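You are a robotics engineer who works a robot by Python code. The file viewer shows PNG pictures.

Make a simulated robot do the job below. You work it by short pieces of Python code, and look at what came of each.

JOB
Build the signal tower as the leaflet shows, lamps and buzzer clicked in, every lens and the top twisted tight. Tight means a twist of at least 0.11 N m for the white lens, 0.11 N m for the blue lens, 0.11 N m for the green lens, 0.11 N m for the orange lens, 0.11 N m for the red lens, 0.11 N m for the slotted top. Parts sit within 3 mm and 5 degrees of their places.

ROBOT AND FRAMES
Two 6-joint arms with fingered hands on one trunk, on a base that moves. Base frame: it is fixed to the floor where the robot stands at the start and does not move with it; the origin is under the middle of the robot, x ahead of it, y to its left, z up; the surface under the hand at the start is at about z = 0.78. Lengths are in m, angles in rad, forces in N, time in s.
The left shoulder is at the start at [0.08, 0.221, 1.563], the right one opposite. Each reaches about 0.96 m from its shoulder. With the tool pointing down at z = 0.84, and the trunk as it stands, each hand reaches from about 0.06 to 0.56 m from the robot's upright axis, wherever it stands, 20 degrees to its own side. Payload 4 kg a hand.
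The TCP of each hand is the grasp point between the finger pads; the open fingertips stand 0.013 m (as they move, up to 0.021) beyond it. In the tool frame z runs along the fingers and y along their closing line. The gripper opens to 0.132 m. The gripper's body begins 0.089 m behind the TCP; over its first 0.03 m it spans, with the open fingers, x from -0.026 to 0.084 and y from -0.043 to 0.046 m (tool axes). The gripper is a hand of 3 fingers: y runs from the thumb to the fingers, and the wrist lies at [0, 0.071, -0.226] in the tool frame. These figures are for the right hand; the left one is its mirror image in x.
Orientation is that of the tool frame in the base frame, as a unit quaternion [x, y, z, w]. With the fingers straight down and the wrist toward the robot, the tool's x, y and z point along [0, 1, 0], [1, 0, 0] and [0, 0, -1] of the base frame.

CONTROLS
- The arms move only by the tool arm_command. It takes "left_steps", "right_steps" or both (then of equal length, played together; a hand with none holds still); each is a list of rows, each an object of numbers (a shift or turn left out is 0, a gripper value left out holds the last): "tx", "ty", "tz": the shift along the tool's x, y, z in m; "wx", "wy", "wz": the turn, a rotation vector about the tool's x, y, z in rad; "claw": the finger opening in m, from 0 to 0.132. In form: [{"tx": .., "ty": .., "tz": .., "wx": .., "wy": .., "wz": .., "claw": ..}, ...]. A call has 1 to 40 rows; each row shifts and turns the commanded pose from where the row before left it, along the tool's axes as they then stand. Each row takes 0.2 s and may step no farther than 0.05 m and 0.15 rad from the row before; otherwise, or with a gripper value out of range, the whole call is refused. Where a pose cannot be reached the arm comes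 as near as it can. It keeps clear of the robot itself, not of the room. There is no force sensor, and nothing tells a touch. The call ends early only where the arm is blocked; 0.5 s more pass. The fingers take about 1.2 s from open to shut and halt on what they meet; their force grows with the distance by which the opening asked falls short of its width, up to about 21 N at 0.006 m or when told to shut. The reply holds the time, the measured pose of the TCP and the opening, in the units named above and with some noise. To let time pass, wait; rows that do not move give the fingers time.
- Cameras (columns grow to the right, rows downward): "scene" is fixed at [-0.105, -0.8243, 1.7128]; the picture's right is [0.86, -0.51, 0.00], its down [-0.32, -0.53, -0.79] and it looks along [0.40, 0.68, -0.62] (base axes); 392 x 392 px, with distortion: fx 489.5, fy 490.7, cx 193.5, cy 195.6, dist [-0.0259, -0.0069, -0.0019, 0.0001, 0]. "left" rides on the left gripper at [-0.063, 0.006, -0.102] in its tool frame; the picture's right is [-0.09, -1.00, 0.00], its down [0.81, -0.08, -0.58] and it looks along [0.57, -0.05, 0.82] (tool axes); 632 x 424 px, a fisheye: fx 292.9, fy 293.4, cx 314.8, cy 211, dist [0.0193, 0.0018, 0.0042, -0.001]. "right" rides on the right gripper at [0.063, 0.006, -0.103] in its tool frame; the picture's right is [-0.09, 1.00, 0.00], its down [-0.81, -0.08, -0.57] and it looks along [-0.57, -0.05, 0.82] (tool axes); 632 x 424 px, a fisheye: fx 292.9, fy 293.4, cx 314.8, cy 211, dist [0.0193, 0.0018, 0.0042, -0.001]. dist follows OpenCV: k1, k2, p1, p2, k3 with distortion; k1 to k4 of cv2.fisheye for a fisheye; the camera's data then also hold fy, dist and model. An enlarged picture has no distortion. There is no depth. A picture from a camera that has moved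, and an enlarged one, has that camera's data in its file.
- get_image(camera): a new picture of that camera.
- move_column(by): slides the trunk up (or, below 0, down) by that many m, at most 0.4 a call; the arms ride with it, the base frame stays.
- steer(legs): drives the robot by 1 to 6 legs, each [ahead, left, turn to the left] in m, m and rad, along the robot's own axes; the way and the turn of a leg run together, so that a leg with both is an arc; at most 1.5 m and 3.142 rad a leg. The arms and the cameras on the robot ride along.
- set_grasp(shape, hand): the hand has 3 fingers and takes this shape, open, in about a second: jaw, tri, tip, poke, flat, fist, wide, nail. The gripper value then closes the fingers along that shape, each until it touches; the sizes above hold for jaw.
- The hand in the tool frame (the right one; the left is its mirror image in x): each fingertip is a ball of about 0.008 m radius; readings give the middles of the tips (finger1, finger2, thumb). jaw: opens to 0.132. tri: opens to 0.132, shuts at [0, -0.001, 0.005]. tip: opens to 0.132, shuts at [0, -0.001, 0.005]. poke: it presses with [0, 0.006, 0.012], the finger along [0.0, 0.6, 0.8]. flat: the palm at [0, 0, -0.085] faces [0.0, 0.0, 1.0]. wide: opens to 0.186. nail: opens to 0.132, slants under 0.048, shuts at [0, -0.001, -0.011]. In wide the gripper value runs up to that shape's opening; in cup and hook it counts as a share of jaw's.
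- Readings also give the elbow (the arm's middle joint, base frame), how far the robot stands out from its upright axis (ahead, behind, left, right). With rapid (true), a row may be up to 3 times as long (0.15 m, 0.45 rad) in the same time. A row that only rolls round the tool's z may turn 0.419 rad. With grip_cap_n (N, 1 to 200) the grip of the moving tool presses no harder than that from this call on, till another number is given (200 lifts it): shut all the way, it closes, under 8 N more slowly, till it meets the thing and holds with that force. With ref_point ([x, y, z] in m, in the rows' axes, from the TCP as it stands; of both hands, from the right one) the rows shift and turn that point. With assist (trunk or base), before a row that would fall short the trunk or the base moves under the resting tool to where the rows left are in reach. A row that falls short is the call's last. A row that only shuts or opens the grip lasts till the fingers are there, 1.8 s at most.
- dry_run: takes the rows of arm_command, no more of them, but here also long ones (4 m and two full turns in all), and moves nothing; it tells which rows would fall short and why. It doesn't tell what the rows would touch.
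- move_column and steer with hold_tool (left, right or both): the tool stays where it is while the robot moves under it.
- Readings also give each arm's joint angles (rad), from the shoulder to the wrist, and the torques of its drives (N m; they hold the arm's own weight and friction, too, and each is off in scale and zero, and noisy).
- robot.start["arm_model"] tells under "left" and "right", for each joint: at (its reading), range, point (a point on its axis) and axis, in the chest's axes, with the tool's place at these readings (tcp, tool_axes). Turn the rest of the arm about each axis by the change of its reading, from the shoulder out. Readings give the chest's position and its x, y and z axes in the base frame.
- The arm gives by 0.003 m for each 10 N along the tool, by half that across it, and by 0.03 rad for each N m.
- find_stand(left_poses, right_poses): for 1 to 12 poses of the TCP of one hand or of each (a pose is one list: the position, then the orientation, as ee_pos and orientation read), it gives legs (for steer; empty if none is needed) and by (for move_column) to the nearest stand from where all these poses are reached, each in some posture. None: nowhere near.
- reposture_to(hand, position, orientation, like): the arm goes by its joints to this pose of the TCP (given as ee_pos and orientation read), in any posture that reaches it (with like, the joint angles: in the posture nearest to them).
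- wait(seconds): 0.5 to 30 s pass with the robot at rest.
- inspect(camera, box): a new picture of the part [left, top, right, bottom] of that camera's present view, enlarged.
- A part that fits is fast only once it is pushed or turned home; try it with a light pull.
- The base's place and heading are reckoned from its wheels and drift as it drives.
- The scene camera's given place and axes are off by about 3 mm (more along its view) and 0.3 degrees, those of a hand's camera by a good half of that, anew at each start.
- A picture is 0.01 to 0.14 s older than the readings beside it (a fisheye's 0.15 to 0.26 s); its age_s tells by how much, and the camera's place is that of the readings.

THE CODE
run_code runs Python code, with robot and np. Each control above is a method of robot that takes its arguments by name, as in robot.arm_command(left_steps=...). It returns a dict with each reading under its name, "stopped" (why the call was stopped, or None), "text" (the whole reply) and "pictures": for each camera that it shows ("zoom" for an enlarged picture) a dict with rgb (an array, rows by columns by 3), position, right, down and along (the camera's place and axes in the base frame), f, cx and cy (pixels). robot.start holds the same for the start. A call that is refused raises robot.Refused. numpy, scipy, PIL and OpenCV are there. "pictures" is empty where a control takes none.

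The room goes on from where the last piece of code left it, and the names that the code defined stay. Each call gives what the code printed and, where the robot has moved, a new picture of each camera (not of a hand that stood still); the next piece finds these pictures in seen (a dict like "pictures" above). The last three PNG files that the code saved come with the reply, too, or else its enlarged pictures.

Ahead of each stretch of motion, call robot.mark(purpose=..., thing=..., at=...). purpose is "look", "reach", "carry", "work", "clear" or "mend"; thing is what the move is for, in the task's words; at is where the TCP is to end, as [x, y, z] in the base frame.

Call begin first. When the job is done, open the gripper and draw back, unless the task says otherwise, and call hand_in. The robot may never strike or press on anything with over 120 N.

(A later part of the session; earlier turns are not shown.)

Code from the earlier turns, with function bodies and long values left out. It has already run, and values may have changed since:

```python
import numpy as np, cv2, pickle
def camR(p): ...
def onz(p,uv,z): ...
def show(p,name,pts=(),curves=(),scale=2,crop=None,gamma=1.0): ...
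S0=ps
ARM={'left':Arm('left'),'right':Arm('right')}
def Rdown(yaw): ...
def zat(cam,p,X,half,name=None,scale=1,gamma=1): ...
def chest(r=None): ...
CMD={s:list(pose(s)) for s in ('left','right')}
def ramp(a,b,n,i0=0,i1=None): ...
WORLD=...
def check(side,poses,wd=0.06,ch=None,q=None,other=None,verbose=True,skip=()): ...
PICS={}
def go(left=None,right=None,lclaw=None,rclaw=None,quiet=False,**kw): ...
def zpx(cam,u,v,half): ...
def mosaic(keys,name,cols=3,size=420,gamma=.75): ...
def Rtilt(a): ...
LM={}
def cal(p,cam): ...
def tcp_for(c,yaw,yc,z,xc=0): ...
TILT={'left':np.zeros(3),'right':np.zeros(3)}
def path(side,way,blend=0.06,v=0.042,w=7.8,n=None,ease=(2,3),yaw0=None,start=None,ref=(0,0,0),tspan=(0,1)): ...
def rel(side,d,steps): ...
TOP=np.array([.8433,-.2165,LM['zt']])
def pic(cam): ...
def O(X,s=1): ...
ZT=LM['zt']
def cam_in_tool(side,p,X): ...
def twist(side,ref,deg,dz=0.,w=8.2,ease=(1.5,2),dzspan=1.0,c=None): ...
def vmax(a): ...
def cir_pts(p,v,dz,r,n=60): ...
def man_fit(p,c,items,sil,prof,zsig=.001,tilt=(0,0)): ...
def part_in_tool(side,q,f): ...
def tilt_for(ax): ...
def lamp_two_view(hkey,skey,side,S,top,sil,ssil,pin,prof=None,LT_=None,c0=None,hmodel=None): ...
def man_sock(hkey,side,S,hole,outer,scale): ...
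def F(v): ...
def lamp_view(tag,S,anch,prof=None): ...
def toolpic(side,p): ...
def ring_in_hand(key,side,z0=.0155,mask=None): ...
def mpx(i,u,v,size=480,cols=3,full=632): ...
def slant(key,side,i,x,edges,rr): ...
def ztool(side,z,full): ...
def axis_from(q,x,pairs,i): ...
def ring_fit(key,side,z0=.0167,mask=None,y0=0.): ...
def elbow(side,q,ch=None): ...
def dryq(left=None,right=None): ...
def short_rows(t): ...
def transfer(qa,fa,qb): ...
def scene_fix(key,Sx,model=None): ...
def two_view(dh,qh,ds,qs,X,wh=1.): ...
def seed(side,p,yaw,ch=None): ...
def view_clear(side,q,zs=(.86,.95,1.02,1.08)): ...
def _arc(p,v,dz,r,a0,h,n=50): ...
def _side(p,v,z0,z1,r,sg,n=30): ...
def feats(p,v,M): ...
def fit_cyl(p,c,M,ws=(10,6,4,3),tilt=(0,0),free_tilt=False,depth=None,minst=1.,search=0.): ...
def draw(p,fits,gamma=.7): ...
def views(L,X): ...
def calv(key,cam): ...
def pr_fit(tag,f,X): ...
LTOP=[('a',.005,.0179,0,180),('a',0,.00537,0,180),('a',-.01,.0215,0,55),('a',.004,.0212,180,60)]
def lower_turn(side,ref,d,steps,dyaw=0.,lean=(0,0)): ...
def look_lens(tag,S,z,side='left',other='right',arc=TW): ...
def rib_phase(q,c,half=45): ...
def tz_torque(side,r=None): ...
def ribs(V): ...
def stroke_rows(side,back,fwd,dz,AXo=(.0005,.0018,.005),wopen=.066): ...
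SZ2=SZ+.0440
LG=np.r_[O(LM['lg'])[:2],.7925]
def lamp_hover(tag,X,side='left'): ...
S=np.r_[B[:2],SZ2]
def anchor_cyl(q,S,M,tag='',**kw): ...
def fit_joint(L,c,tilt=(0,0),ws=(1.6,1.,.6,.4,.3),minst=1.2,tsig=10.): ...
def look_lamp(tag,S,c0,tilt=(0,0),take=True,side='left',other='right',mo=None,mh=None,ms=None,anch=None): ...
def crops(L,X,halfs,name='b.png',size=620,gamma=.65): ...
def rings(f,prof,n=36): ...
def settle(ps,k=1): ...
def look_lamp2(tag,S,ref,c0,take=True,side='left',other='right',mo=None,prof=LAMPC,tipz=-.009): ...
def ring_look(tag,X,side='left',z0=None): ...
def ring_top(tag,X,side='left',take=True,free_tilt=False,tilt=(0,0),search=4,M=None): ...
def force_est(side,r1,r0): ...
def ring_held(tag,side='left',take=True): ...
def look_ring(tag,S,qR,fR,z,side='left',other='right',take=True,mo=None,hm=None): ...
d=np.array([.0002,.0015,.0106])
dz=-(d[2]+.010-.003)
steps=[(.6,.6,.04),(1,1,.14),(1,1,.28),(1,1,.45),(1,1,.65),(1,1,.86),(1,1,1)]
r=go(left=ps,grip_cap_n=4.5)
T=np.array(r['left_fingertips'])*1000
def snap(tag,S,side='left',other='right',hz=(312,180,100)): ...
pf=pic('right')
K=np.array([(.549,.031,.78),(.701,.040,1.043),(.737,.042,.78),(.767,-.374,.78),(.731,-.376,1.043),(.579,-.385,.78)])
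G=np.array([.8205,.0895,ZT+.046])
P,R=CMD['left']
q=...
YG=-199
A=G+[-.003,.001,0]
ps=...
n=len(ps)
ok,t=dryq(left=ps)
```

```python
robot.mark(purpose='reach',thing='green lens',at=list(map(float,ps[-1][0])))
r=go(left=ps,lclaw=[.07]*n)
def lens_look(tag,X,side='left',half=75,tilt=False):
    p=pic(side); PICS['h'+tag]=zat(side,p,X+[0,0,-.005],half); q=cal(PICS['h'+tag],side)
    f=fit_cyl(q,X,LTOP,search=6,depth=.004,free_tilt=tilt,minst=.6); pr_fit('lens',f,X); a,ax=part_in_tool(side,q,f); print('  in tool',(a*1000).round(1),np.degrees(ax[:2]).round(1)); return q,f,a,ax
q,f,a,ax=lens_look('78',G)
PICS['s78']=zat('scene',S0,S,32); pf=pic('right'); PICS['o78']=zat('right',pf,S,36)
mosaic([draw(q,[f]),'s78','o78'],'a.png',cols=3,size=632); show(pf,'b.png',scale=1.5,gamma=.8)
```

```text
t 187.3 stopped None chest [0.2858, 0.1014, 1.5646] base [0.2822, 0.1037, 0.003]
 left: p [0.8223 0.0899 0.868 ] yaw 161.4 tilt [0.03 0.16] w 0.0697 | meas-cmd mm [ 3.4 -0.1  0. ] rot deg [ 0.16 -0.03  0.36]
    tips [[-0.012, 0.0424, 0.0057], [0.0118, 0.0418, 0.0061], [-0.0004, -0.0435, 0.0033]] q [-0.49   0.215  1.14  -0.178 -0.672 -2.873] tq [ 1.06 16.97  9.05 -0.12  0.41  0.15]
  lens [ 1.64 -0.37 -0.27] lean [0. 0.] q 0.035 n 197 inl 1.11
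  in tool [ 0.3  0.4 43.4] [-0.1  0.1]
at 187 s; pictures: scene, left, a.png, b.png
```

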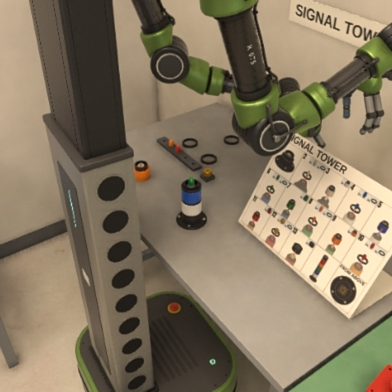

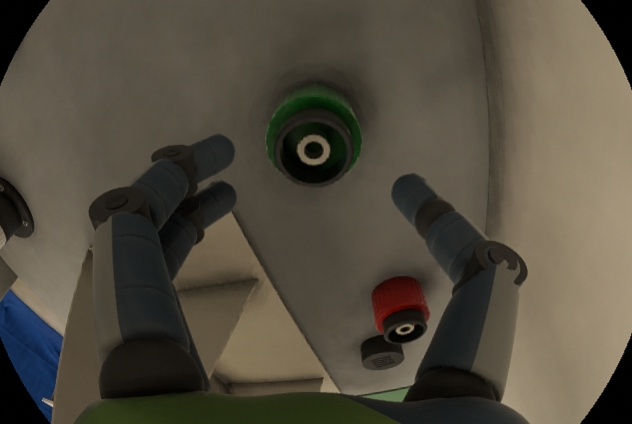

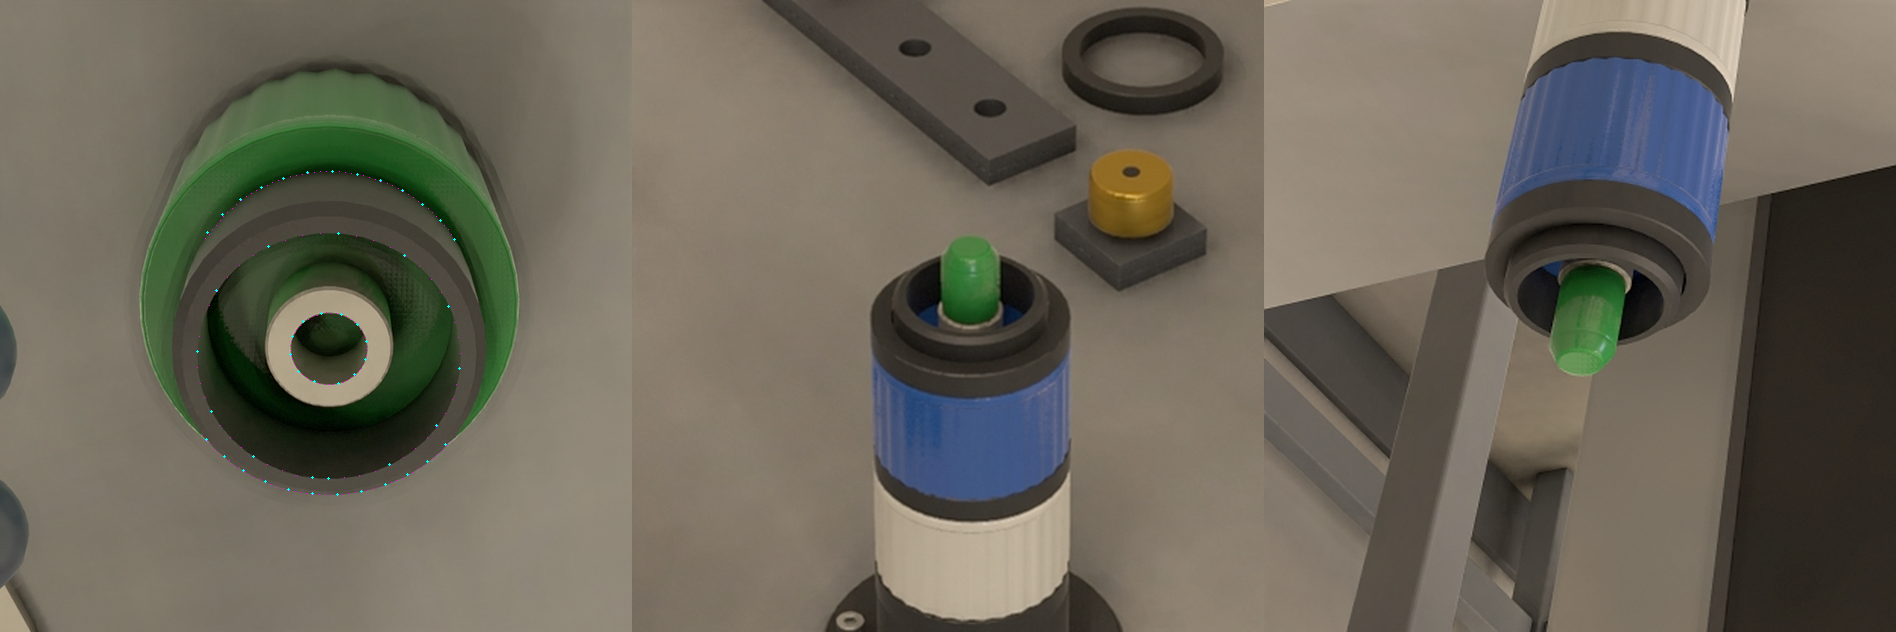

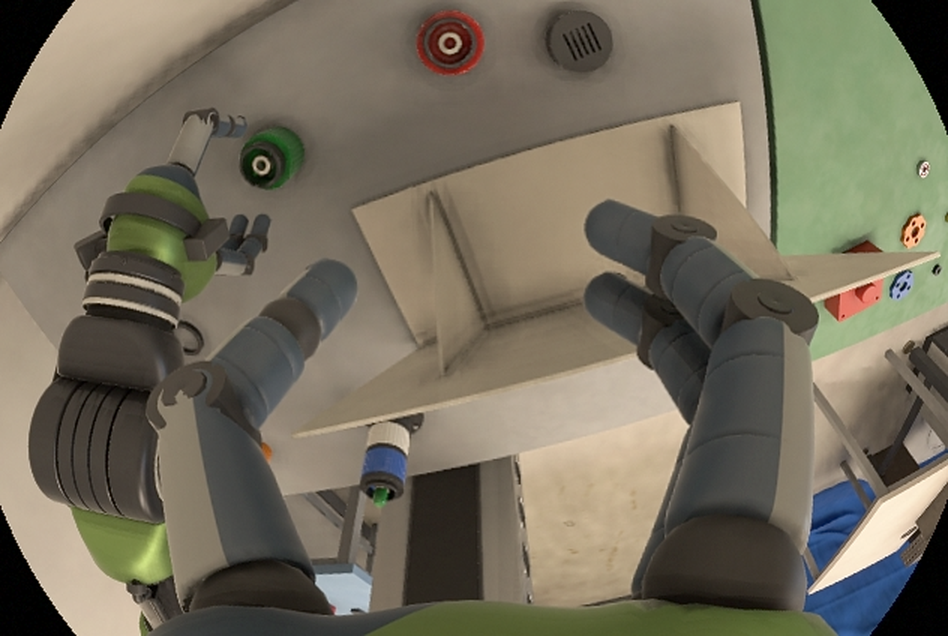

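```python
R=CMD['left'][1]; d=R@(a-np.array([.0005,.0016,-.0203])); print(d)
ps=rel('left',d,[(.4,.4,.15),(.9,.9,.42),(1,1,.7),(1,1,.9),(1,1,1),(1,1,1),(1,1,1)])
check('left',ps,wd=.07,skip=('green',)); ok,t=dryq(left=ps); print(ok,t)
if ok:
    robot.mark(purpose='reach',thing='green lens',at=list(map(float,ps[-1][0])))
    r=go(left=ps,lclaw=[None]*5+[.063,0.],grip_cap_n=8)
    q,f,a,ax=lens_look('79',G,half=100,tilt=True); REFL=a-ax*.046; print(REFL); mosaic([draw(q,[f])],'a.png',cols=1,size=632)
```

```text
[ 0.0012 -0.0002 -0.0637]
left: n=7 ikerr 0.0000 margin 0.119 (6, 0) maxdq 0.10 qend [-0.48  0.33  0.76 -0.25 -0.41 -2.79] {'leaf': (0.03, 'wrist', 4)}
True every row is in reach
t 190.2 stopped None chest [0.2862, 0.1013, 1.5646] base [0.2822, 0.1037, 0.003]
 left: p [0.8221 0.0906 0.8041] yaw 161.4 tilt [-0.07  0.09] w 0.0494 | meas-cmd mm [ 1.9  0.8 -0.2] rot deg [0.09 0.07 0.45]
    tips [[-0.0121, 0.0335, 0.0045], [0.0115, 0.0328, 0.0045], [0.0001, -0.0325, 0.0038]] q [-0.489  0.325  0.775 -0.271 -0.421 -2.765] tq [ 0.46 18.72  8.82 -0.14  0.44  0.11]
  lens [1.35 0.29 0.27] lean [-0.1 -0.2] q 0.031 n 198 inl 1.11
  in tool [  0.2   1.4 -21. ] [0.2 0. ]
[0.     0.0014 0.025 ]
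at 190 s; pictures: scene, left, a.png
```

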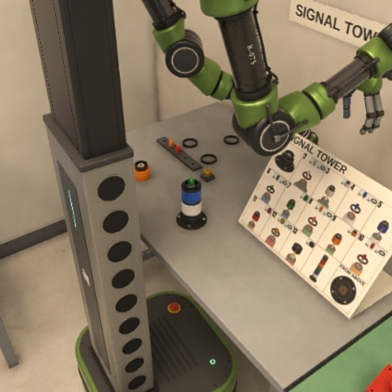

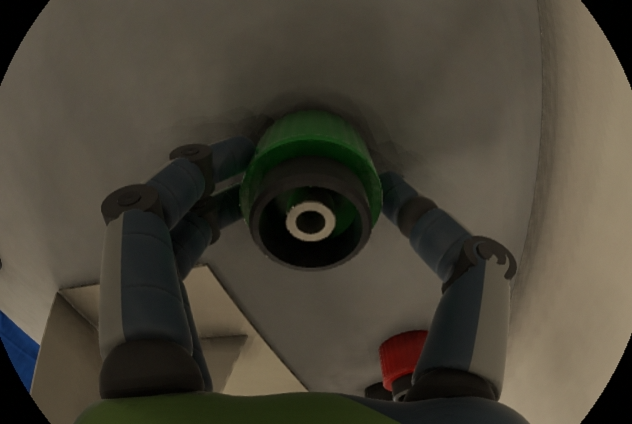

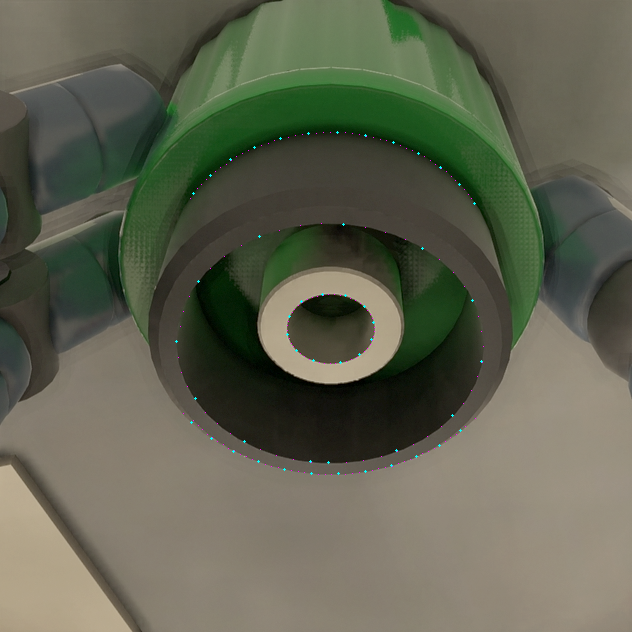

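```python
P,R=CMD['left']; c0=P+R@REFL; TILT['left']=np.radians([-.3,.1,0]); A=S+[-.0018,.0008,0]
for yw,ye in ((-150,-141),(-154,-144),(-158,-147)):
    way=[(c0[0]-.002,c0[1]+.003,ZT+.04,-198),(.76,.15,.89,-192),(.60,.165,SZ2+.04,-172),(A[0],A[1],SZ2+.038,yw),(A[0],A[1],SZ2+.010,ye)]
    ps=settle(path('left',way,blend=[.02,.06,.08,.012],ref=REFL,ease=(2,5),v=.042))
    qs=check('left',ps,wd=.056,skip=('green',)); ok,t=dryq(left=ps); print(ok,t[:150])
    if ok and min(ARM['left'].margin(q).min() for q in qs)>.05: break
print([np.round((p+R@REFL-A)*1000).tolist() for p,R in ps[-7:]])
if ok:
    robot.mark(purpose='carry',thing='green lens',at=list(map(float,ps[-1][0])))
    r=go(left=ps,grip_cap_n=8); WORLD['cyl'].pop('green',None)
    TW=[('a',-.010,.0279,0,70),('s',-.043,-.014,.028,1),('s',-.043,-.014,.028,-1)]
    V=look_lens('80',S,.056)
```

```text
left: n=18 ikerr 0.0000 margin 0.053 (5, 16) maxdq 0.23 qend [-1.49 -0.35  1.94 -0.6  -1.95 -1.1 ] {'leaf': (0.031, 'wrist', 0), 'tower': (0.003, 'finger', 17)}
True every row is in reach
[[49.0, 16.0, 39.0], [16.0, 5.0, 38.0], [0.0, 0.0, 30.0], [0.0, 0.0, 19.0], [0.0, 0.0, 12.0], [0.0, 0.0, 10.0], [0.0, 0.0, 10.0]]
t 194.1 stopped None chest [0.2846, 0.1011, 1.5634] base [0.2822, 0.1037, 0.003]
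 left: p [0.4403 0.1114 0.9438] yaw -140.9 tilt [-0.46  0.09] w 0.0493 | meas-cmd mm [ 3.  -1.1  1.6] rot deg [0.36 0.29 0.07]
    tips [[-0.0121, 0.0335, 0.0045], [0.0115, 0.0328, 0.0045], [0.0001, -0.0325, 0.0038]] q [-1.48  -0.333  1.934 -0.609 -1.965 -1.11 ] tq [ 0.9   1.87  8.65 -0.55 -0.22  0.07]
  tl [ 1.24 -2.33  1.12] lean [0. 0.] q 0.112 n 50 inl 0.86
  ll [ 0.76 -1.58 57.19] lean [ 0.6 -0.3] q 0.033 n 195 inl 1.10
  tr [ 0.15 -0.53 -0.62] lean [0. 0.] q 0.076 n 108 inl 0.95
  lr [-0.58 -0.32 56.72] lean [ 0.6 -0. ] q 0.069 n 238 inl 0.80
  ts [ 1.14 -0.82 -0.17] lean [0. 0.] q 0.112 n 102 inl 0.74
  ls [ 1.23 -0.41 56.4 ] lean [0. 0.] q 0.106 n 50 inl 0.98
views mm [-0.73  0.59 56.88] miss [0.52, 0.48, 0.8]
  in tool [  0.4   1.6 -20.9]
at 194 s; pictures: scene, left, a.png
```

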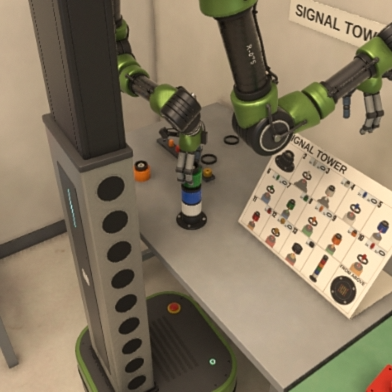

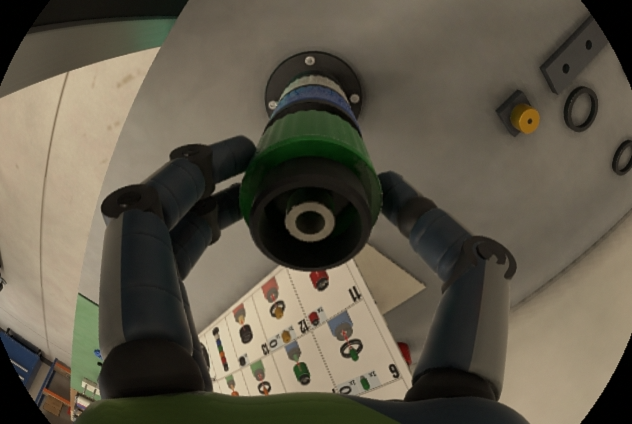

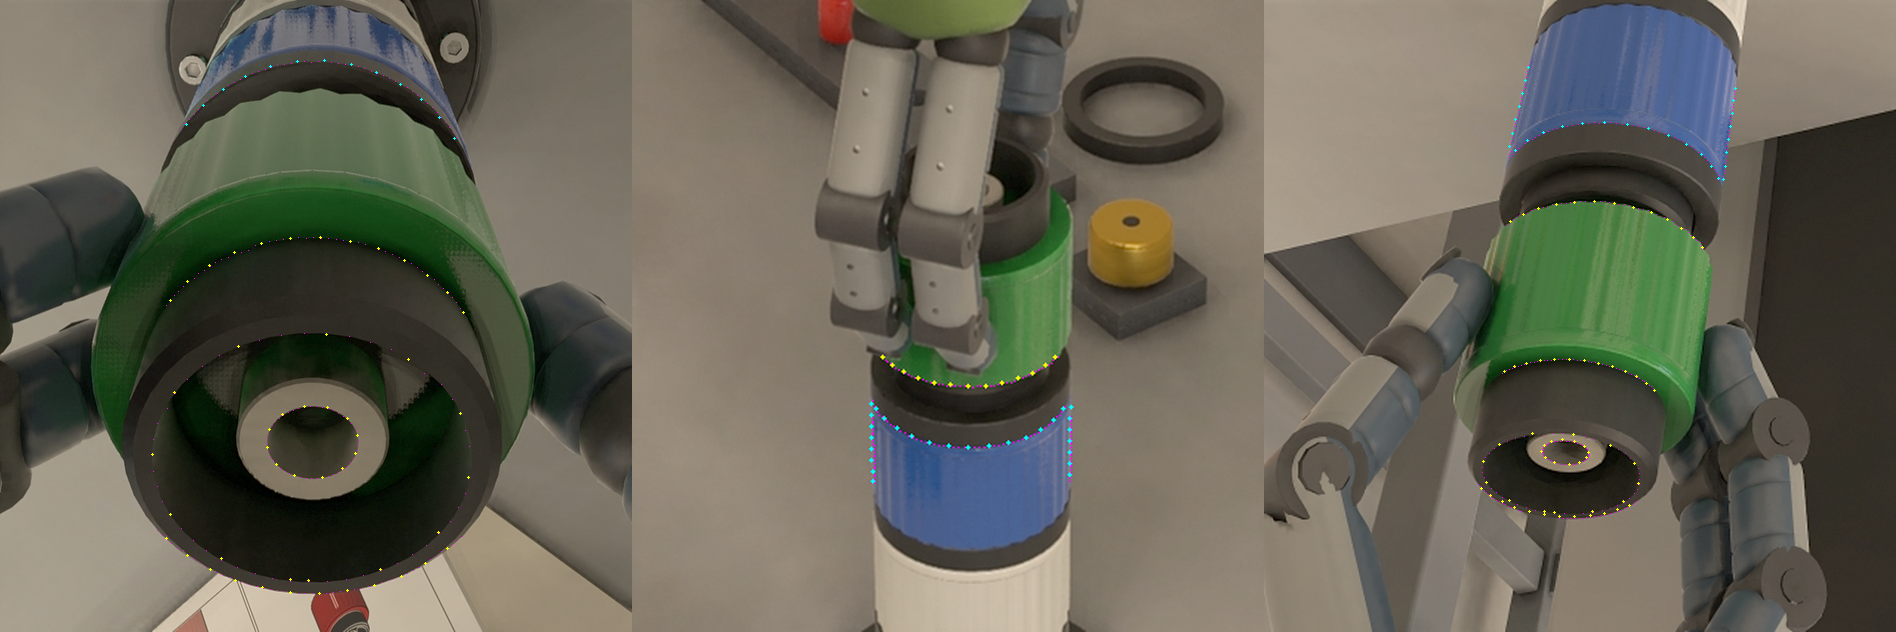

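```python
d=V['d']
ps=settle(lower_turn('left',REFL,[.0008,-.0006,-(d[2]-.0460)],[(.7,.7,.1),(1,1,.3),(1,1,.55),(1,1,.8),(1,1,1)],dyaw=1,lean=(-.4,.1)))
ok,t=dryq(left=ps); print(ok,t)
if ok:
    robot.mark(purpose='carry',thing='green lens',at=list(map(float,ps[-1][0])))
    r=go(left=ps,grip_cap_n=8); V=look_lens('81',S,.0468); ribs(V)
    if abs(V['d'][2]-.047)<.0009 and np.hypot(*V['d'][:2])<.0015:
        AX=np.r_[cam_in_tool('left',V['ql'],V['ll']['c']-Rtilt(V['ll']['tilt'])@[0,0,.026])[:2],.005]; print('AX',AX)
        ps=settle(twist('left',AX,-101,dz=-.0017)); check('left',ps,wd=.056,skip=('tower',)); ok,t=dryq(left=ps); print(ok,t)
        if ok:
            robot.mark(purpose='work',thing='green lens',at=list(map(float,ps[-1][0])))
            r=go(left=ps,grip_cap_n=8); V=look_lens('82',S,.0452); ribs(V); print(tz_torque('left'))
```

```text
True every row is in reach
t 195.4 stopped None chest [0.2848, 0.1022, 1.5632] base [0.2822, 0.1037, 0.003]
 left: p [0.44   0.1112 0.9328] yaw -139.9 tilt [-0.09 -0.46] w 0.0493 | meas-cmd mm [ 2.1 -0.8  1.4] rot deg [-0.1   0.33  0.1 ]
    tips [[-0.0121, 0.0335, 0.0045], [0.0119, 0.0315, 0.0044], [0.0001, -0.0325, 0.0038]] q [-1.48  -0.328  1.899 -0.6   -1.946 -1.073] tq [ 1.41  4.09  8.8  -0.83  0.27  0.45]
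  tl [ 1.69 -0.23  0.63] lean [0. 0.] q 0.106 n 46 inl 0.82
  ll [ 2.2  -1.12 45.8 ] lean [ 0.1 -0.4] q 0.031 n 198 inl 1.11
  tr [ 0.56  0.54 -0.39] lean [0. 0.] q 0.050 n 108 inl 0.95
  lr [ 0.72  0.7  46.22] lean [0.3 0. ] q 0.075 n 230 inl 0.76
  ts [ 1.18 -0.85 -0.18] lean [0. 0.] q 0.141 n 103 inl 0.85
  ls [ 0.93 -0.92 46.34] lean [0. 0.] q 0.091 n 50 inl 1.00
views mm [-0.13  0.06 46.52] miss [0.21, 0.23, 0.11]
  in tool [ -0.3   1.6 -20.9]
  ribs: in hand 11.41 (amp 0.22) | in the room by hand cam 1.62, by other cam 1.43 (amp 0.23)
AX [-0.0005  0.0014  0.005 ]
left: n=15 ikerr 0.0000 margin 0.092 (5, 0) maxdq 0.23 qend [-1.29 -0.6   2.06 -0.2  -0.78 -2.81] {}
True every row is in reach
t 198.7 stopped None chest [0.2843, 0.1028, 1.5639] base [0.2822, 0.1037, 0.003]
 left: p [0.4392 0.109  0.9307] yaw 119.2 tilt [-0.44 -0.12] w 0.0492 | meas-cmd mm [ 2.4 -0.9  1. ] rot deg [0.05 0.04 0.18]
    tips [[-0.0121, 0.0335, 0.0045], [0.0117, 0.0332, 0.0042], [0.0001, -0.0325, 0.0038]] q [-1.295 -0.593  2.056 -0.209 -0.791 -2.805] tq [ 0.95 -2.49 10.11  0.18  0.59  0.19]
  tl [ 2.43  0.23 -1.11] lean [0. 0.] q 0.087 n 49 inl 0.98
  ll [ 1.89  0.05 44.79] lean [-0.2 -0.2] q 0.030 n 193 inl 1.09
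  tr [ 0.53  0.1  -0.68] lean [0. 0.] q 0.074 n 109 inl 0.95
  lr [ 0.66  0.29 44.34] lean [ 0.3 -0.2] q 0.102 n 229 inl 0.74
  ts [ 1.11 -0.8  -0.17] lean [0. 0.] q 0.100 n 95 inl 0.62
  ls [ 0.98 -0.8  44.93] lean [0. 0.] q 0.108 n 50 inl 1.00
views mm [-0.31 -0.05 45.3 ] miss [0.58, 0.56, 0.15]
  in tool [ -0.4   1.8 -20.9]
  ribs: in hand 11.85 (amp 0.22) | in the room by hand cam 8.90, by other cam 9.68 (amp 0.19)
(array([0.18, 0.59, 0.19]), array([-0.11,  0.21, -0.77]))
at 199 s; pictures: scene, left, a.png
```

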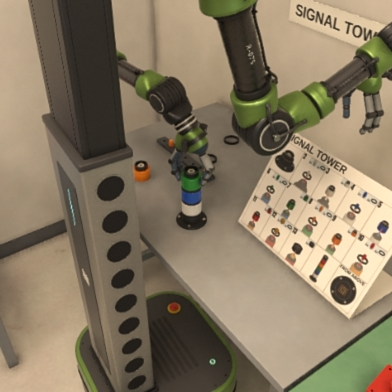

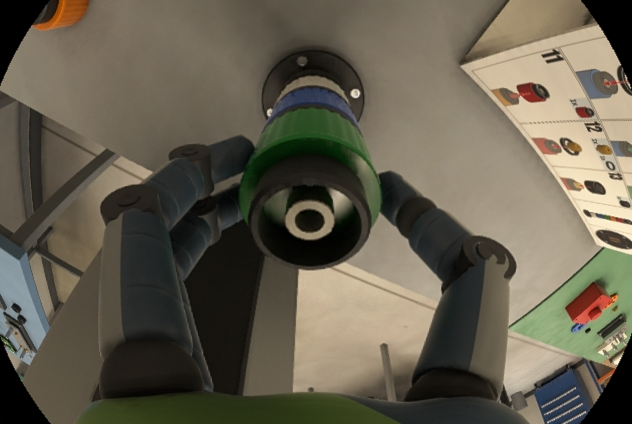

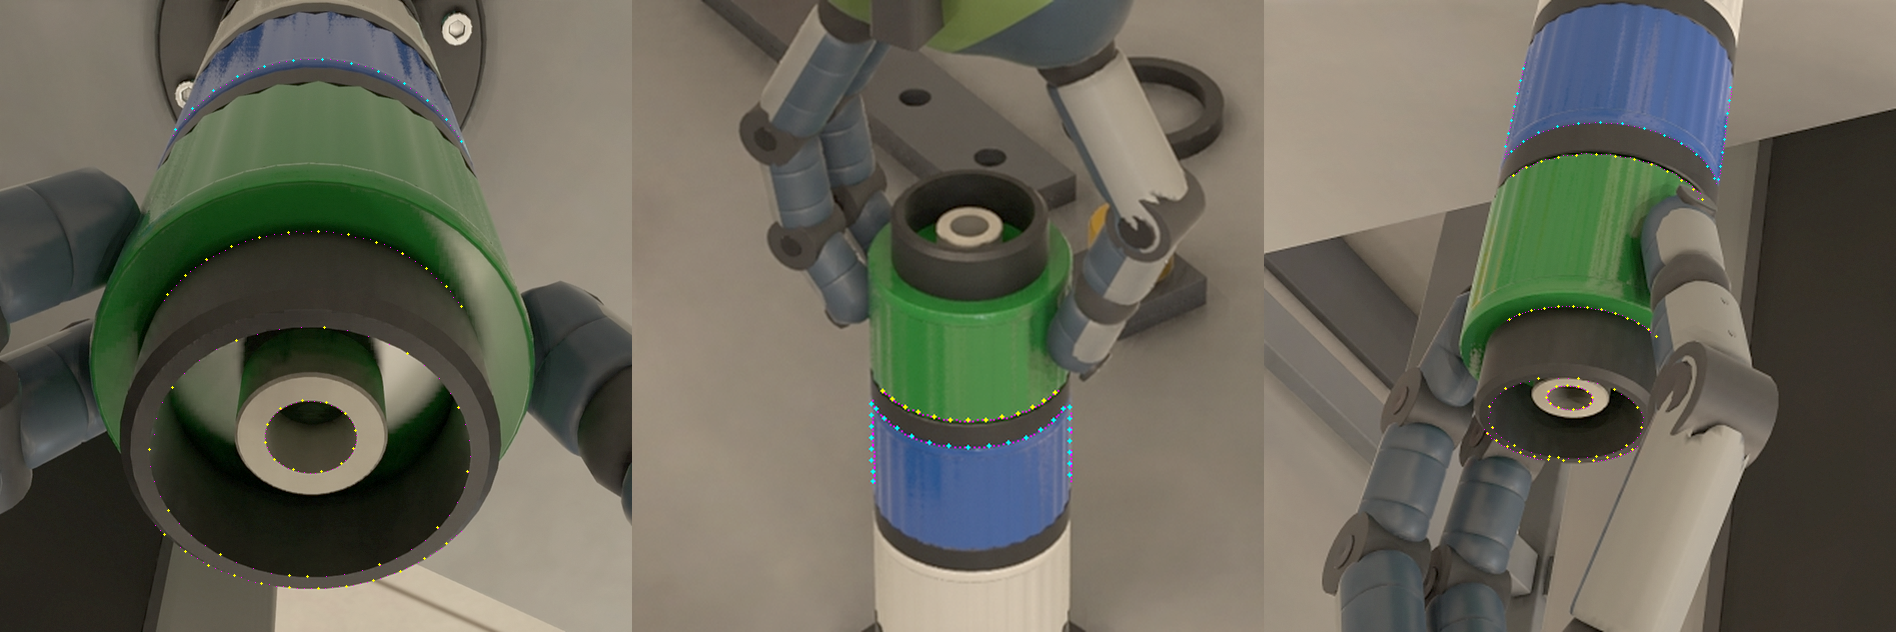

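```python
AXo=np.array([-.0002,.0017,.005])
ps,cl=stroke_rows('left',88,81,-.0010,AXo); ps=settle(ps); cl=cl+[0.]; check('left',ps,wd=.066,skip=('tower',)); ok,t=dryq(left=ps); print(ok,t,len(ps))
if ok:
    robot.mark(purpose='work',thing='green lens',at=list(map(float,ps[-1][0])))
    r=go(left=ps,lclaw=cl,grip_cap_n=8)
    V=look_lens('83',S,.0442); ribs(V); print(tz_torque('left'))
    r=go(left=settle(twist('left',AXo,-6.,w=4)),grip_cap_n=8)
    V=look_lens('84',S,.0442); ribs(V); print(tz_torque('left'))
```

```text
left: n=28 ikerr 0.0000 margin 0.185 (6, 0) maxdq 0.24 qend [-1.34 -0.59  2.05 -0.34 -0.82 -2.58] {}
True every row is in reach 28
t 206.4 stopped None chest [0.2844, 0.1022, 1.5625] base [0.2822, 0.1037, 0.003]
 left: p [0.4403 0.1074 0.9285] yaw 126.5 tilt [-0.51 -0.29] w 0.0485 | meas-cmd mm [ 3.3 -2.6 -0.2] rot deg [-0.07  0.13  0.47]
    tips [[-0.0121, 0.0335, 0.0045], [0.0122, 0.0323, 0.0046], [-0.0003, -0.0313, 0.0046]] q [-1.346 -0.585  2.047 -0.347 -0.84  -2.573] tq [ 1.48 -1.45 10.48 -1.38  0.8  -0.71]
  tl [ 3.13 -1.24 -0.89] lean [0. 0.] q 0.115 n 48 inl 0.94
  ll [ 2.79 -1.53 43.34] lean [ 0.1 -0.1] q 0.029 n 198 inl 1.11
  tr [ 0.6   0.25 -0.66] lean [0. 0.] q 0.064 n 110 inl 0.97
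  lr [ 0.73  0.5  43.43] lean [ 0.3 -0.2] q 0.075 n 195 inl 0.65
  ts [ 1.2  -0.9  -0.22] lean [0. 0.] q 0.113 n 105 inl 0.85
  ls [ 0.83 -0.79 43.84] lean [0. 0.] q 0.116 n 45 inl 0.76
views mm [-0.16  0.04 44.18] miss [0.34, 0.35, 0.25]
  in tool [ -1.3   2.  -21.1]
  ribs: in hand 8.68 (amp 0.26) | in the room by hand cam 0.59, by other cam 0.87 (amp 0.20)
(array([-1.38,  0.8 , -0.71]), array([-0.11,  0.35, -0.77]))
t 207.7 stopped None chest [0.2842, 0.1022, 1.5625] base [0.2822, 0.1037, 0.003]
 left: p [0.4404 0.1075 0.9284] yaw 120.9 tilt [-0.55 -0.15] w 0.049 | meas-cmd mm [ 3.6 -2.4 -0.3] rot deg [0.02 0.16 0.85]
    tips [[-0.0121, 0.0335, 0.0045], [0.0123, 0.0327, 0.0055], [-0.0003, -0.0313, 0.0046]] q [-1.3   -0.59   2.051 -0.23  -0.796 -2.763] tq [ 1.78 -1.72 10.44 -1.49  0.68 -0.93]
  tl [ 3.07 -0.06 -1.32] lean [0. 0.] q 0.115 n 48 inl 0.96
  ll [ 2.68 -0.23 43.47] lean [ 0.  -0.1] q 0.029 n 195 inl 1.10
  tr [ 0.79  0.47 -0.76] lean [0. 0.] q 0.062 n 108 inl 0.97
  lr [ 0.9   0.72 43.35] lean [ 0.3 -0.3] q 0.096 n 228 inl 0.77
  ts [ 1.16 -0.88 -0.23] lean [0. 0.] q 0.112 n 100 inl 0.84
  ls [ 0.9  -0.82 43.85] lean [0. 0.] q 0.123 n 46 inl 0.82
views mm [-0.27  0.   44.29] miss [0.47, 0.47, 0.15]
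  in tool [ -1.3   2.3 -21.2]
  ribs: in hand 2.19 (amp 0.26) | in the room by hand cam 0.04, by other cam 0.10 (amp 0.19)
(array([-1.49,  0.68, -0.93]), array([-0.11,  0.24, -0.77]))
at 208 s; pictures: scene, a.png
```

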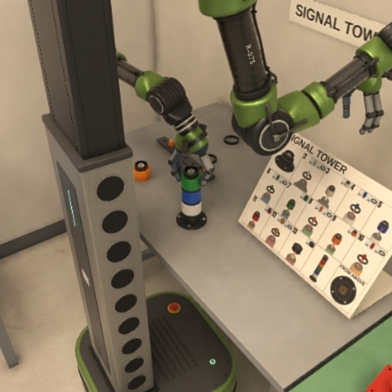

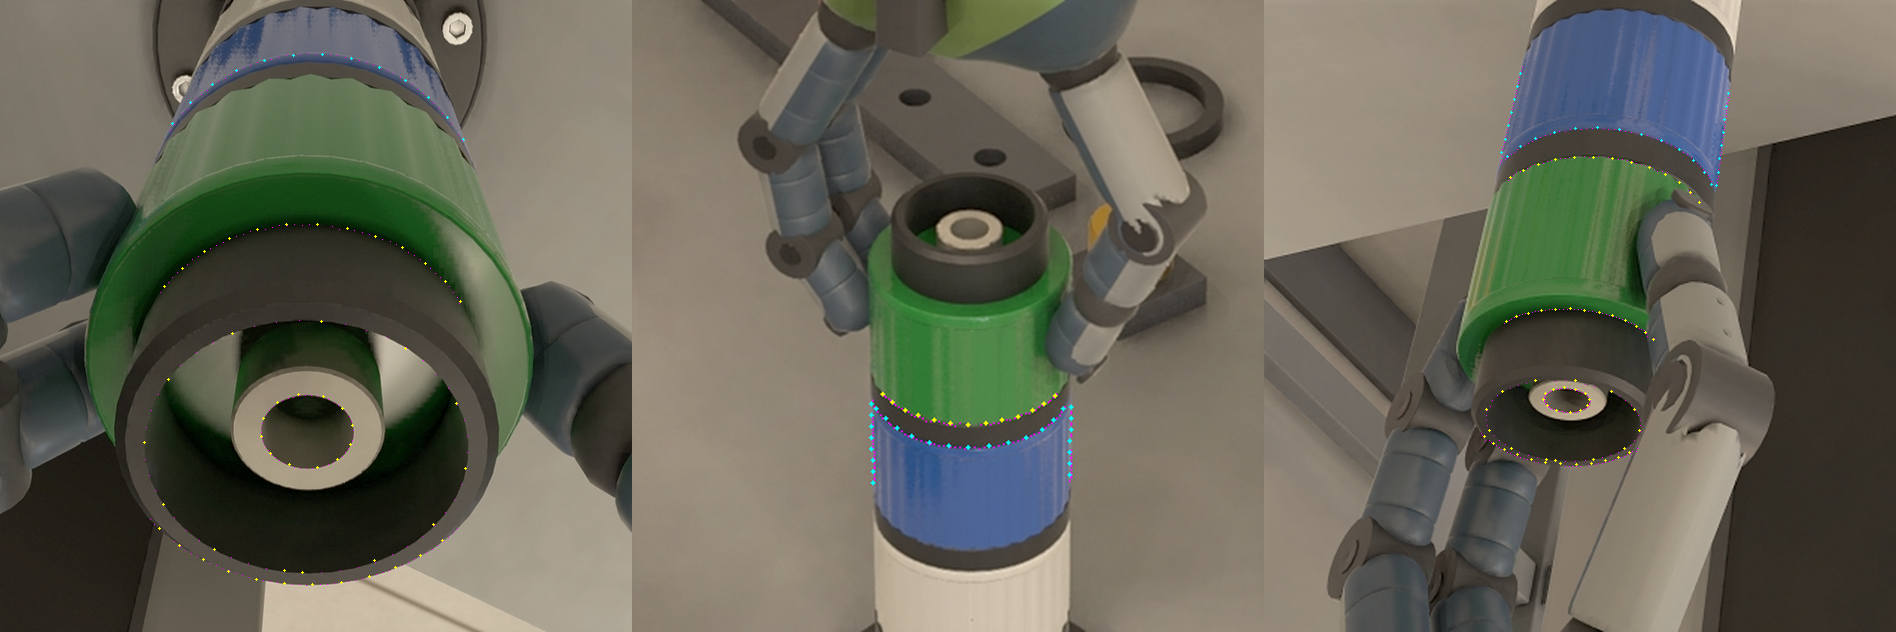

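```python
SZ3=SZ2+.0441; WORLD['tower'][2]=SZ3+.005
REFP=np.array([.0005,.0016,.0215]); LO=np.r_[O(LM['lo'])[:2],.7925]; print(LO,O(LM['lr']))
P,R=CMD['left']; hold=[(P,R)]*2; TILT['left']=np.radians([-3.5,0,0]); c0=P+R@REFP; A=LO+[-.0012,.003,0]
for YL in (-138,-135,-132):
    way=[(c0[0],c0[1],SZ3+.022,-236),(.50,.23,SZ3+.018,-188),(.555,.40,.89,-146),(A[0],A[1],LO[2]+.04,YL)]
    ps=hold+settle(path('left',way,blend=[.012,.06,.06],ref=REFP,ease=(2,4),tspan=(.3,1))); n=len(ps)
    qs=check('left',ps,wd=.05); ok,t=dryq(left=ps); print(ok,t,n)
    R1=ps[-1][1]; check('left',[(ps[-1][0]-[0,0,.04],R1)],wd=.03,q=qs[-1],skip=('lo',))
    if ok and min(ARM['left'].margin(q).min() for q in qs)>.05: break
```

```text
[0.5746 0.475  0.7925] [0.5776 0.4302 0.7928]
left: n=22 ikerr 0.0000 margin 0.033 (6, 20) maxdq 0.24 qend [ 0.62 -0.4   1.73 -0.1  -0.69 -2.97] {'lr': (0.031, 'finger', 20), 'lo': (0.034, 'finger', 20), 'tower': (-0.004, 'finger', 0)}
False left hand would fall short: row 17, 18, 19, 20, 21 (row 17: the arm would meet the robot's body; short by 0.033 m and 0.087 rad; another posture of the arm reaches the last pose; with assist the robot looks for a place from which the rows are in reach) 22
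left: n=1 ikerr 0.0000 margin 0.054 (6, 0) maxdq 0.16 qend [ 0.62 -0.36  1.57 -0.12 -0.58 -2.95] {'lr': (0.01, 'finger', 0)}
left: n=22 ikerr 0.0000 margin 0.131 (6, 20) maxdq 0.24 qend [ 0.61 -0.4   1.73 -0.16 -0.7  -2.87] {'lr': (0.031, 'finger', 21), 'lo': (0.034, 'finger', 19), 'tower': (-0.004, 'finger', 0)}
False left hand would fall short: row 17, 18, 19, 20, 21 (row 17: the arm would meet the robot's body; short by 0.032 m and 0.087 rad; another posture of the arm reaches the last pose; with assist the robot looks for a place from which the rows are in reach) 22
left: n=1 ikerr 0.0000 margin 0.164 (6, 0) maxdq 0.16 qend [ 0.61 -0.36  1.57 -0.19 -0.59 -2.84] {'lr': (0.009, 'finger', 0)}
left: n=22 ikerr 0.0000 margin 0.204 (6, 17) maxdq 0.24 qend [ 0.6  -0.4   1.72 -0.22 -0.72 -2.78] {'lr': (0.03, 'finger', 20), 'lo': (0.034, 'finger', 19), 'tower': (-0.004, 'finger', 0)}
False left hand would fall short: row 17, 18, 19, 20, 21 (row 17: the arm would meet the robot's body; short by 0.032 m and 0.105 rad; another posture of the arm reaches the last pose; with assist the robot looks for a place from which the rows are in reach) 22
left: n=1 ikerr 0.0000 margin 0.270 (6, 0) maxdq 0.16 qend [ 0.6  -0.36  1.57 -0.25 -0.61 -2.73] {'lr': (0.008, 'finger', 0)}
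at 208 s; pictures: scene
```

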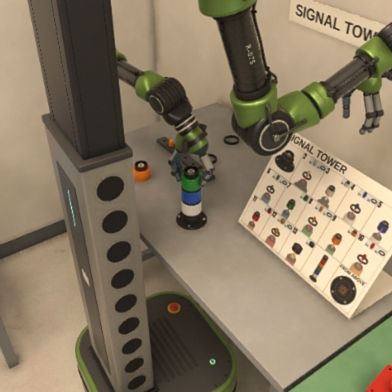

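```python
def elbow_clear(side,qs,ch=None):
    ch=ch or chest(); out=[]
    for q in qs:
        e=elbow(side,q,ch); out.append(np.hypot(max(e[0]-(ch[0][0]-.103),0),max(abs(e[1]-ch[0][1])-.09,0))-.105)
    return round(float(min(out)),3),int(np.argmin(out))
def vet(side,ps,wd=.05,skip=(),**kw):
    qs=check(side,ps,wd=wd,skip=skip,**kw); ok,t=dryq(**{side:ps}); m=min(ARM[side].margin(q).min() for q in qs); print('   elbow',elbow_clear(side,qs),'dry',ok,'' if ok else t[:160]); return ok and m>.03 and len(ps)<=40
YL=-33
way=[(c0[0],c0[1],SZ3+.022,-236),(.52,.21,SZ3+.014,-178),(.585,.33,.885,-100),(A[0],A[1],LO[2]+.04,YL)]
ps=hold+settle(path('left',way,blend=[.012,.06,.08],ref=REFP,ease=(2,3),tspan=(.3,1),w=8.3)); n=len(ps)
ok=vet('left',ps); check('left',[(ps[-1][0]-[0,0,.04],ps[-1][1])],wd=.032,q=seed('left',ps[-1][0],YL)[0],skip=('lo',));
```

```text
left: n=32 ikerr 0.0000 margin 0.220 (6, 0) maxdq 0.12 qend [ 0.47 -0.21  1.58 -0.54 -1.71 -1.02] {'lr': (0.031, 'finger', 29), 'lo': (0.034, 'finger', 29), 'tower': (-0.004, 'finger', 0)}
   elbow (0.042, 24) dry True 
left: n=1 ikerr 0.0000 margin 0.404 (5, 0) maxdq 0.15 qend [ 0.47 -0.17  1.42 -0.54 -1.6  -0.96] {'lr': (0.009, 'finger', 0)}
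at 208 s; pictures: scene
```

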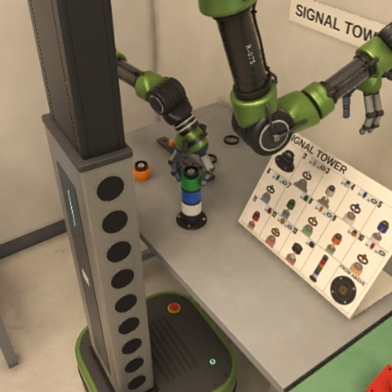

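```python
robot.mark(purpose='reach',thing='orange lamp',at=list(map(float,ps[-1][0])))
r=go(left=ps,lclaw=[.066]*12+ramp(.066,.032,n-12,0,8))
q,f,a=lamp_hover('85',LO)
```

```text
t 215.2 stopped None chest [0.286, 0.103, 1.5633] base [0.2822, 0.1037, 0.003]
 left: p [0.5738 0.4767 0.8559] yaw -32.7 tilt [ 3.05 -1.99] w 0.0328 | meas-cmd mm [ 3.1 -2.5  2. ] rot deg [-0.1  -0.1   0.28]
    tips [[-0.0122, 0.0241, 0.0054], [0.011, 0.0251, 0.0052], [0.0001, -0.026, 0.0036]] q [ 0.456 -0.216  1.592 -0.538 -1.717 -1.009] tq [ 1.08  4.4   8.8  -0.58 -0.29  0.01]
left err mm [ 3.1 -2.5  2. ] [ 4.7 -2.2  2.3]
  lamp [ 1.33 -0.07  2.64] lean [0. 0.] q 0.082 n 204 inl 1.09
in tool [-1.4 -1.8 61. ]
at 215 s; pictures: scene, left, a.png
```

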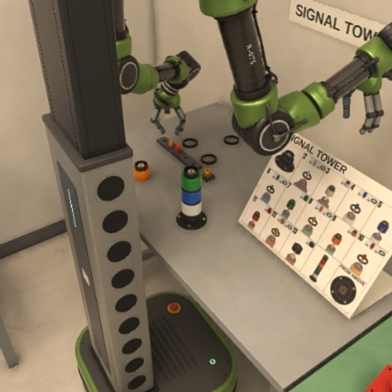

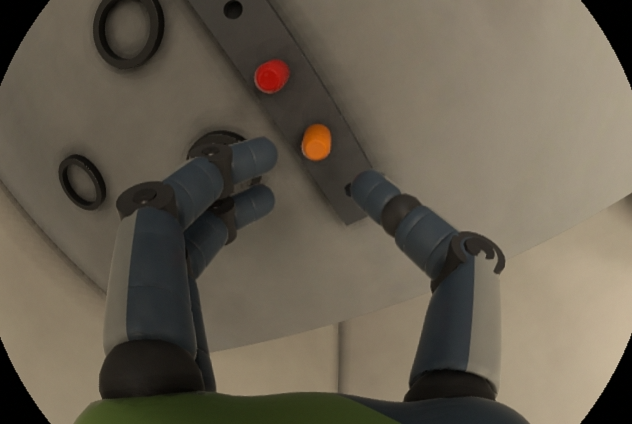

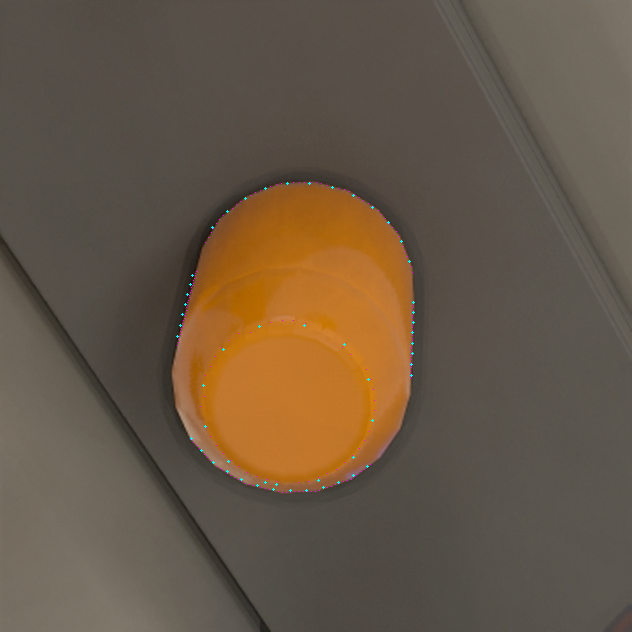

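```python
TG=np.array([-.0002,.0016,.0220]); P,R=CMD['left']; d=R@(a-TG); print(d)
ps=rel('left',d,[(.4,.4,.1),(.85,.85,.35),(1,1,.65),(1,1,.88),(1,1,1),(1,1,1),(1,1,1)])
robot.mark(purpose='reach',thing='orange lamp',at=list(map(float,ps[-1][0])))
r=go(left=ps,lclaw=[None]*6+[0.],grip_cap_n=15)
PICS['h86']=zpx('left',310,185,42); mosaic(['h86'],'a.png',cols=1,size=600)
```

```text
[-0.0015 -0.0004 -0.0391]
t 218.5 stopped None chest [0.286, 0.103, 1.5633] base [0.2822, 0.1037, 0.003]
 left: p [0.5712 0.4788 0.8166] yaw -32.7 tilt [ 2.94 -1.79] w 0.0098 | meas-cmd mm [1.9 0.  1.9] rot deg [0.1  0.01 0.29]
    tips [[-0.0121, 0.0111, 0.0048], [0.0114, 0.0085, 0.004], [0.0004, -0.0113, 0.0023]] q [ 0.459 -0.183  1.442 -0.534 -1.616 -0.953] tq [ 0.95  5.84  7.59 -0.57 -0.26  0.1 ]
at 218 s; pictures: scene, left, a.png
```

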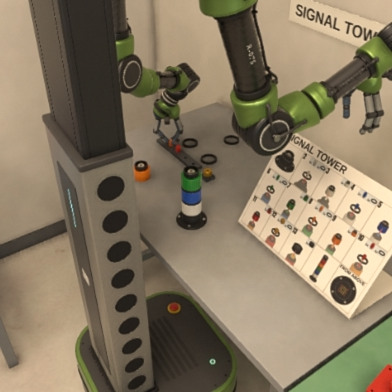

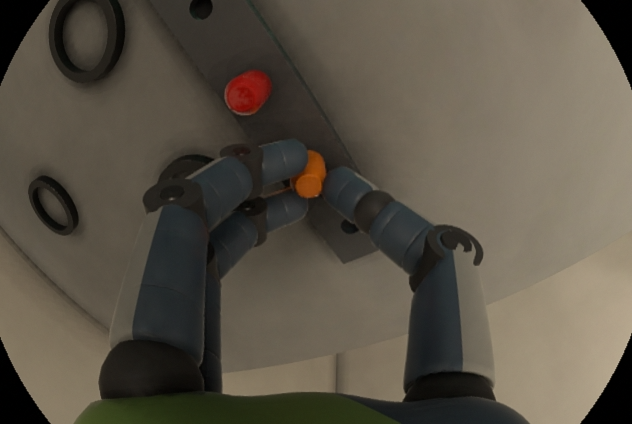

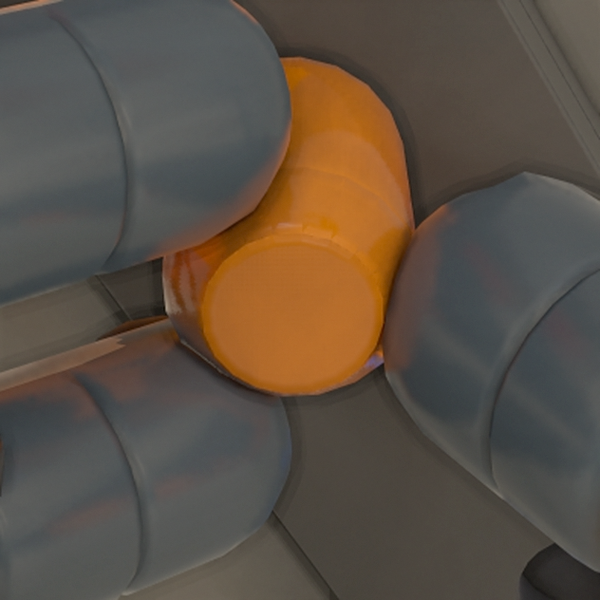

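```python
MH=[('a',.021,.0056,0,180),('a',.0006,.008,35,40),('s',.002,.012,.008,1),('s',.002,.012,.008,-1)]
OV=[]
for key,X in (('h86',LO),('h58',LG)):
    q=cal(PICS[key],'left'); qt=toolpic('left',q); R7=camR(q)@camR(qt).T; c0=q['position']+R7@(np.array([0,.0016,.022])-qt['position'])
    for M in ([('a',.021,.0056,0,180),('a',.0006,.008,30,35),('s',.002,.012,.008,1)],):
        f=fit_cyl(q,c0,M,search=4,ws=(14,8,5,4),depth=.01); print(key,(cam_in_tool('left',q,f['c'])*1000).round(1),f['inl']); OV.append(draw(q,[f]))
mosaic(OV,'a.png',cols=2,size=632)
```

```text
h86 [ 0.2  1.3 25.1] 0.6538461538461539
h58 [ 4.3 -1.2 26. ] 0.8461538461538461
at 218 s; pictures: a.png
```

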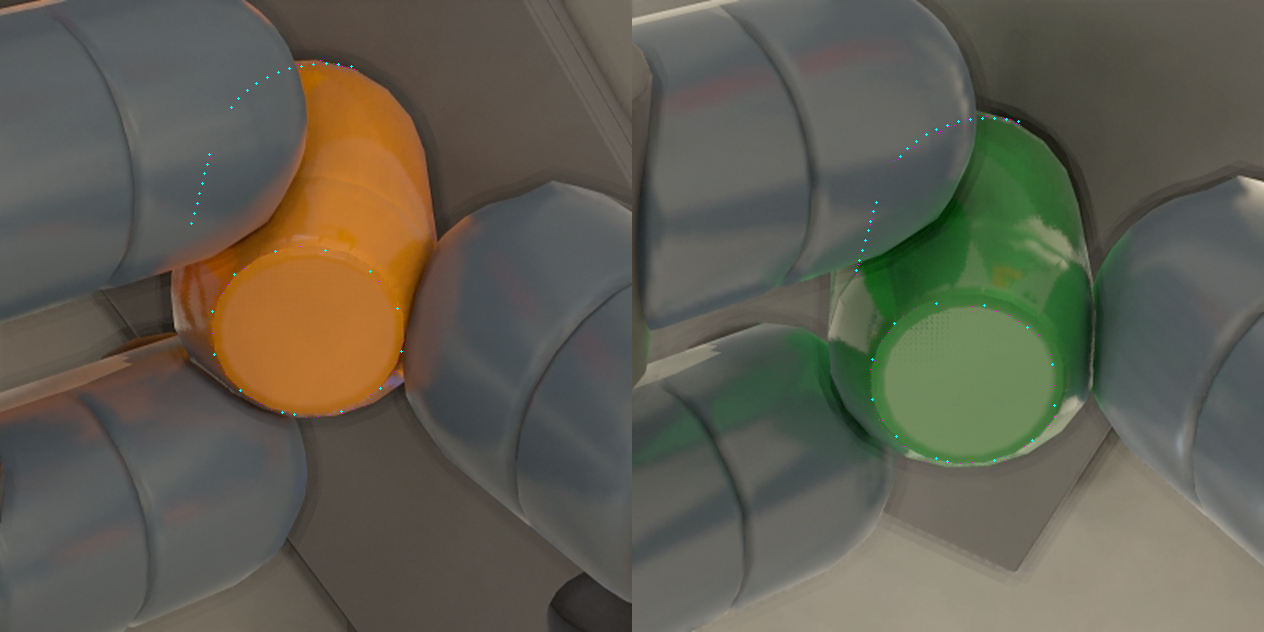

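```python
P,R=CMD['left']; d=R@np.array([-.0006,0,.0028])
ps=rel('left',d,[0,.6,1,1])
robot.mark(purpose='mend',thing='orange lamp',at=list(map(float,ps[-1][0])))
r=go(left=ps,lclaw=[.02,.02,.02,0.],grip_cap_n=15)
PICS['h87']=zpx('left',310,185,42); mosaic(['h87','h58'],'a.png',cols=2,size=600)
```

```text
t 221.4 stopped None chest [0.286, 0.103, 1.5633] base [0.2822, 0.1037, 0.003]
 left: p [0.5711 0.4763 0.8139] yaw -32.7 tilt [ 2.94 -1.79] w 0.0072 | meas-cmd mm [ 2.  -1.9  1.9] rot deg [0.1  0.01 0.29]
    tips [[-0.0118, 0.0091, 0.0041], [0.0121, 0.0118, 0.0045], [0.0006, -0.0101, 0.0034]] q [ 0.456 -0.182  1.429 -0.532 -1.609 -0.946] tq [ 0.76  5.62  8.41 -0.52 -0.16  0.15]
at 221 s; pictures: scene, left, a.png
```

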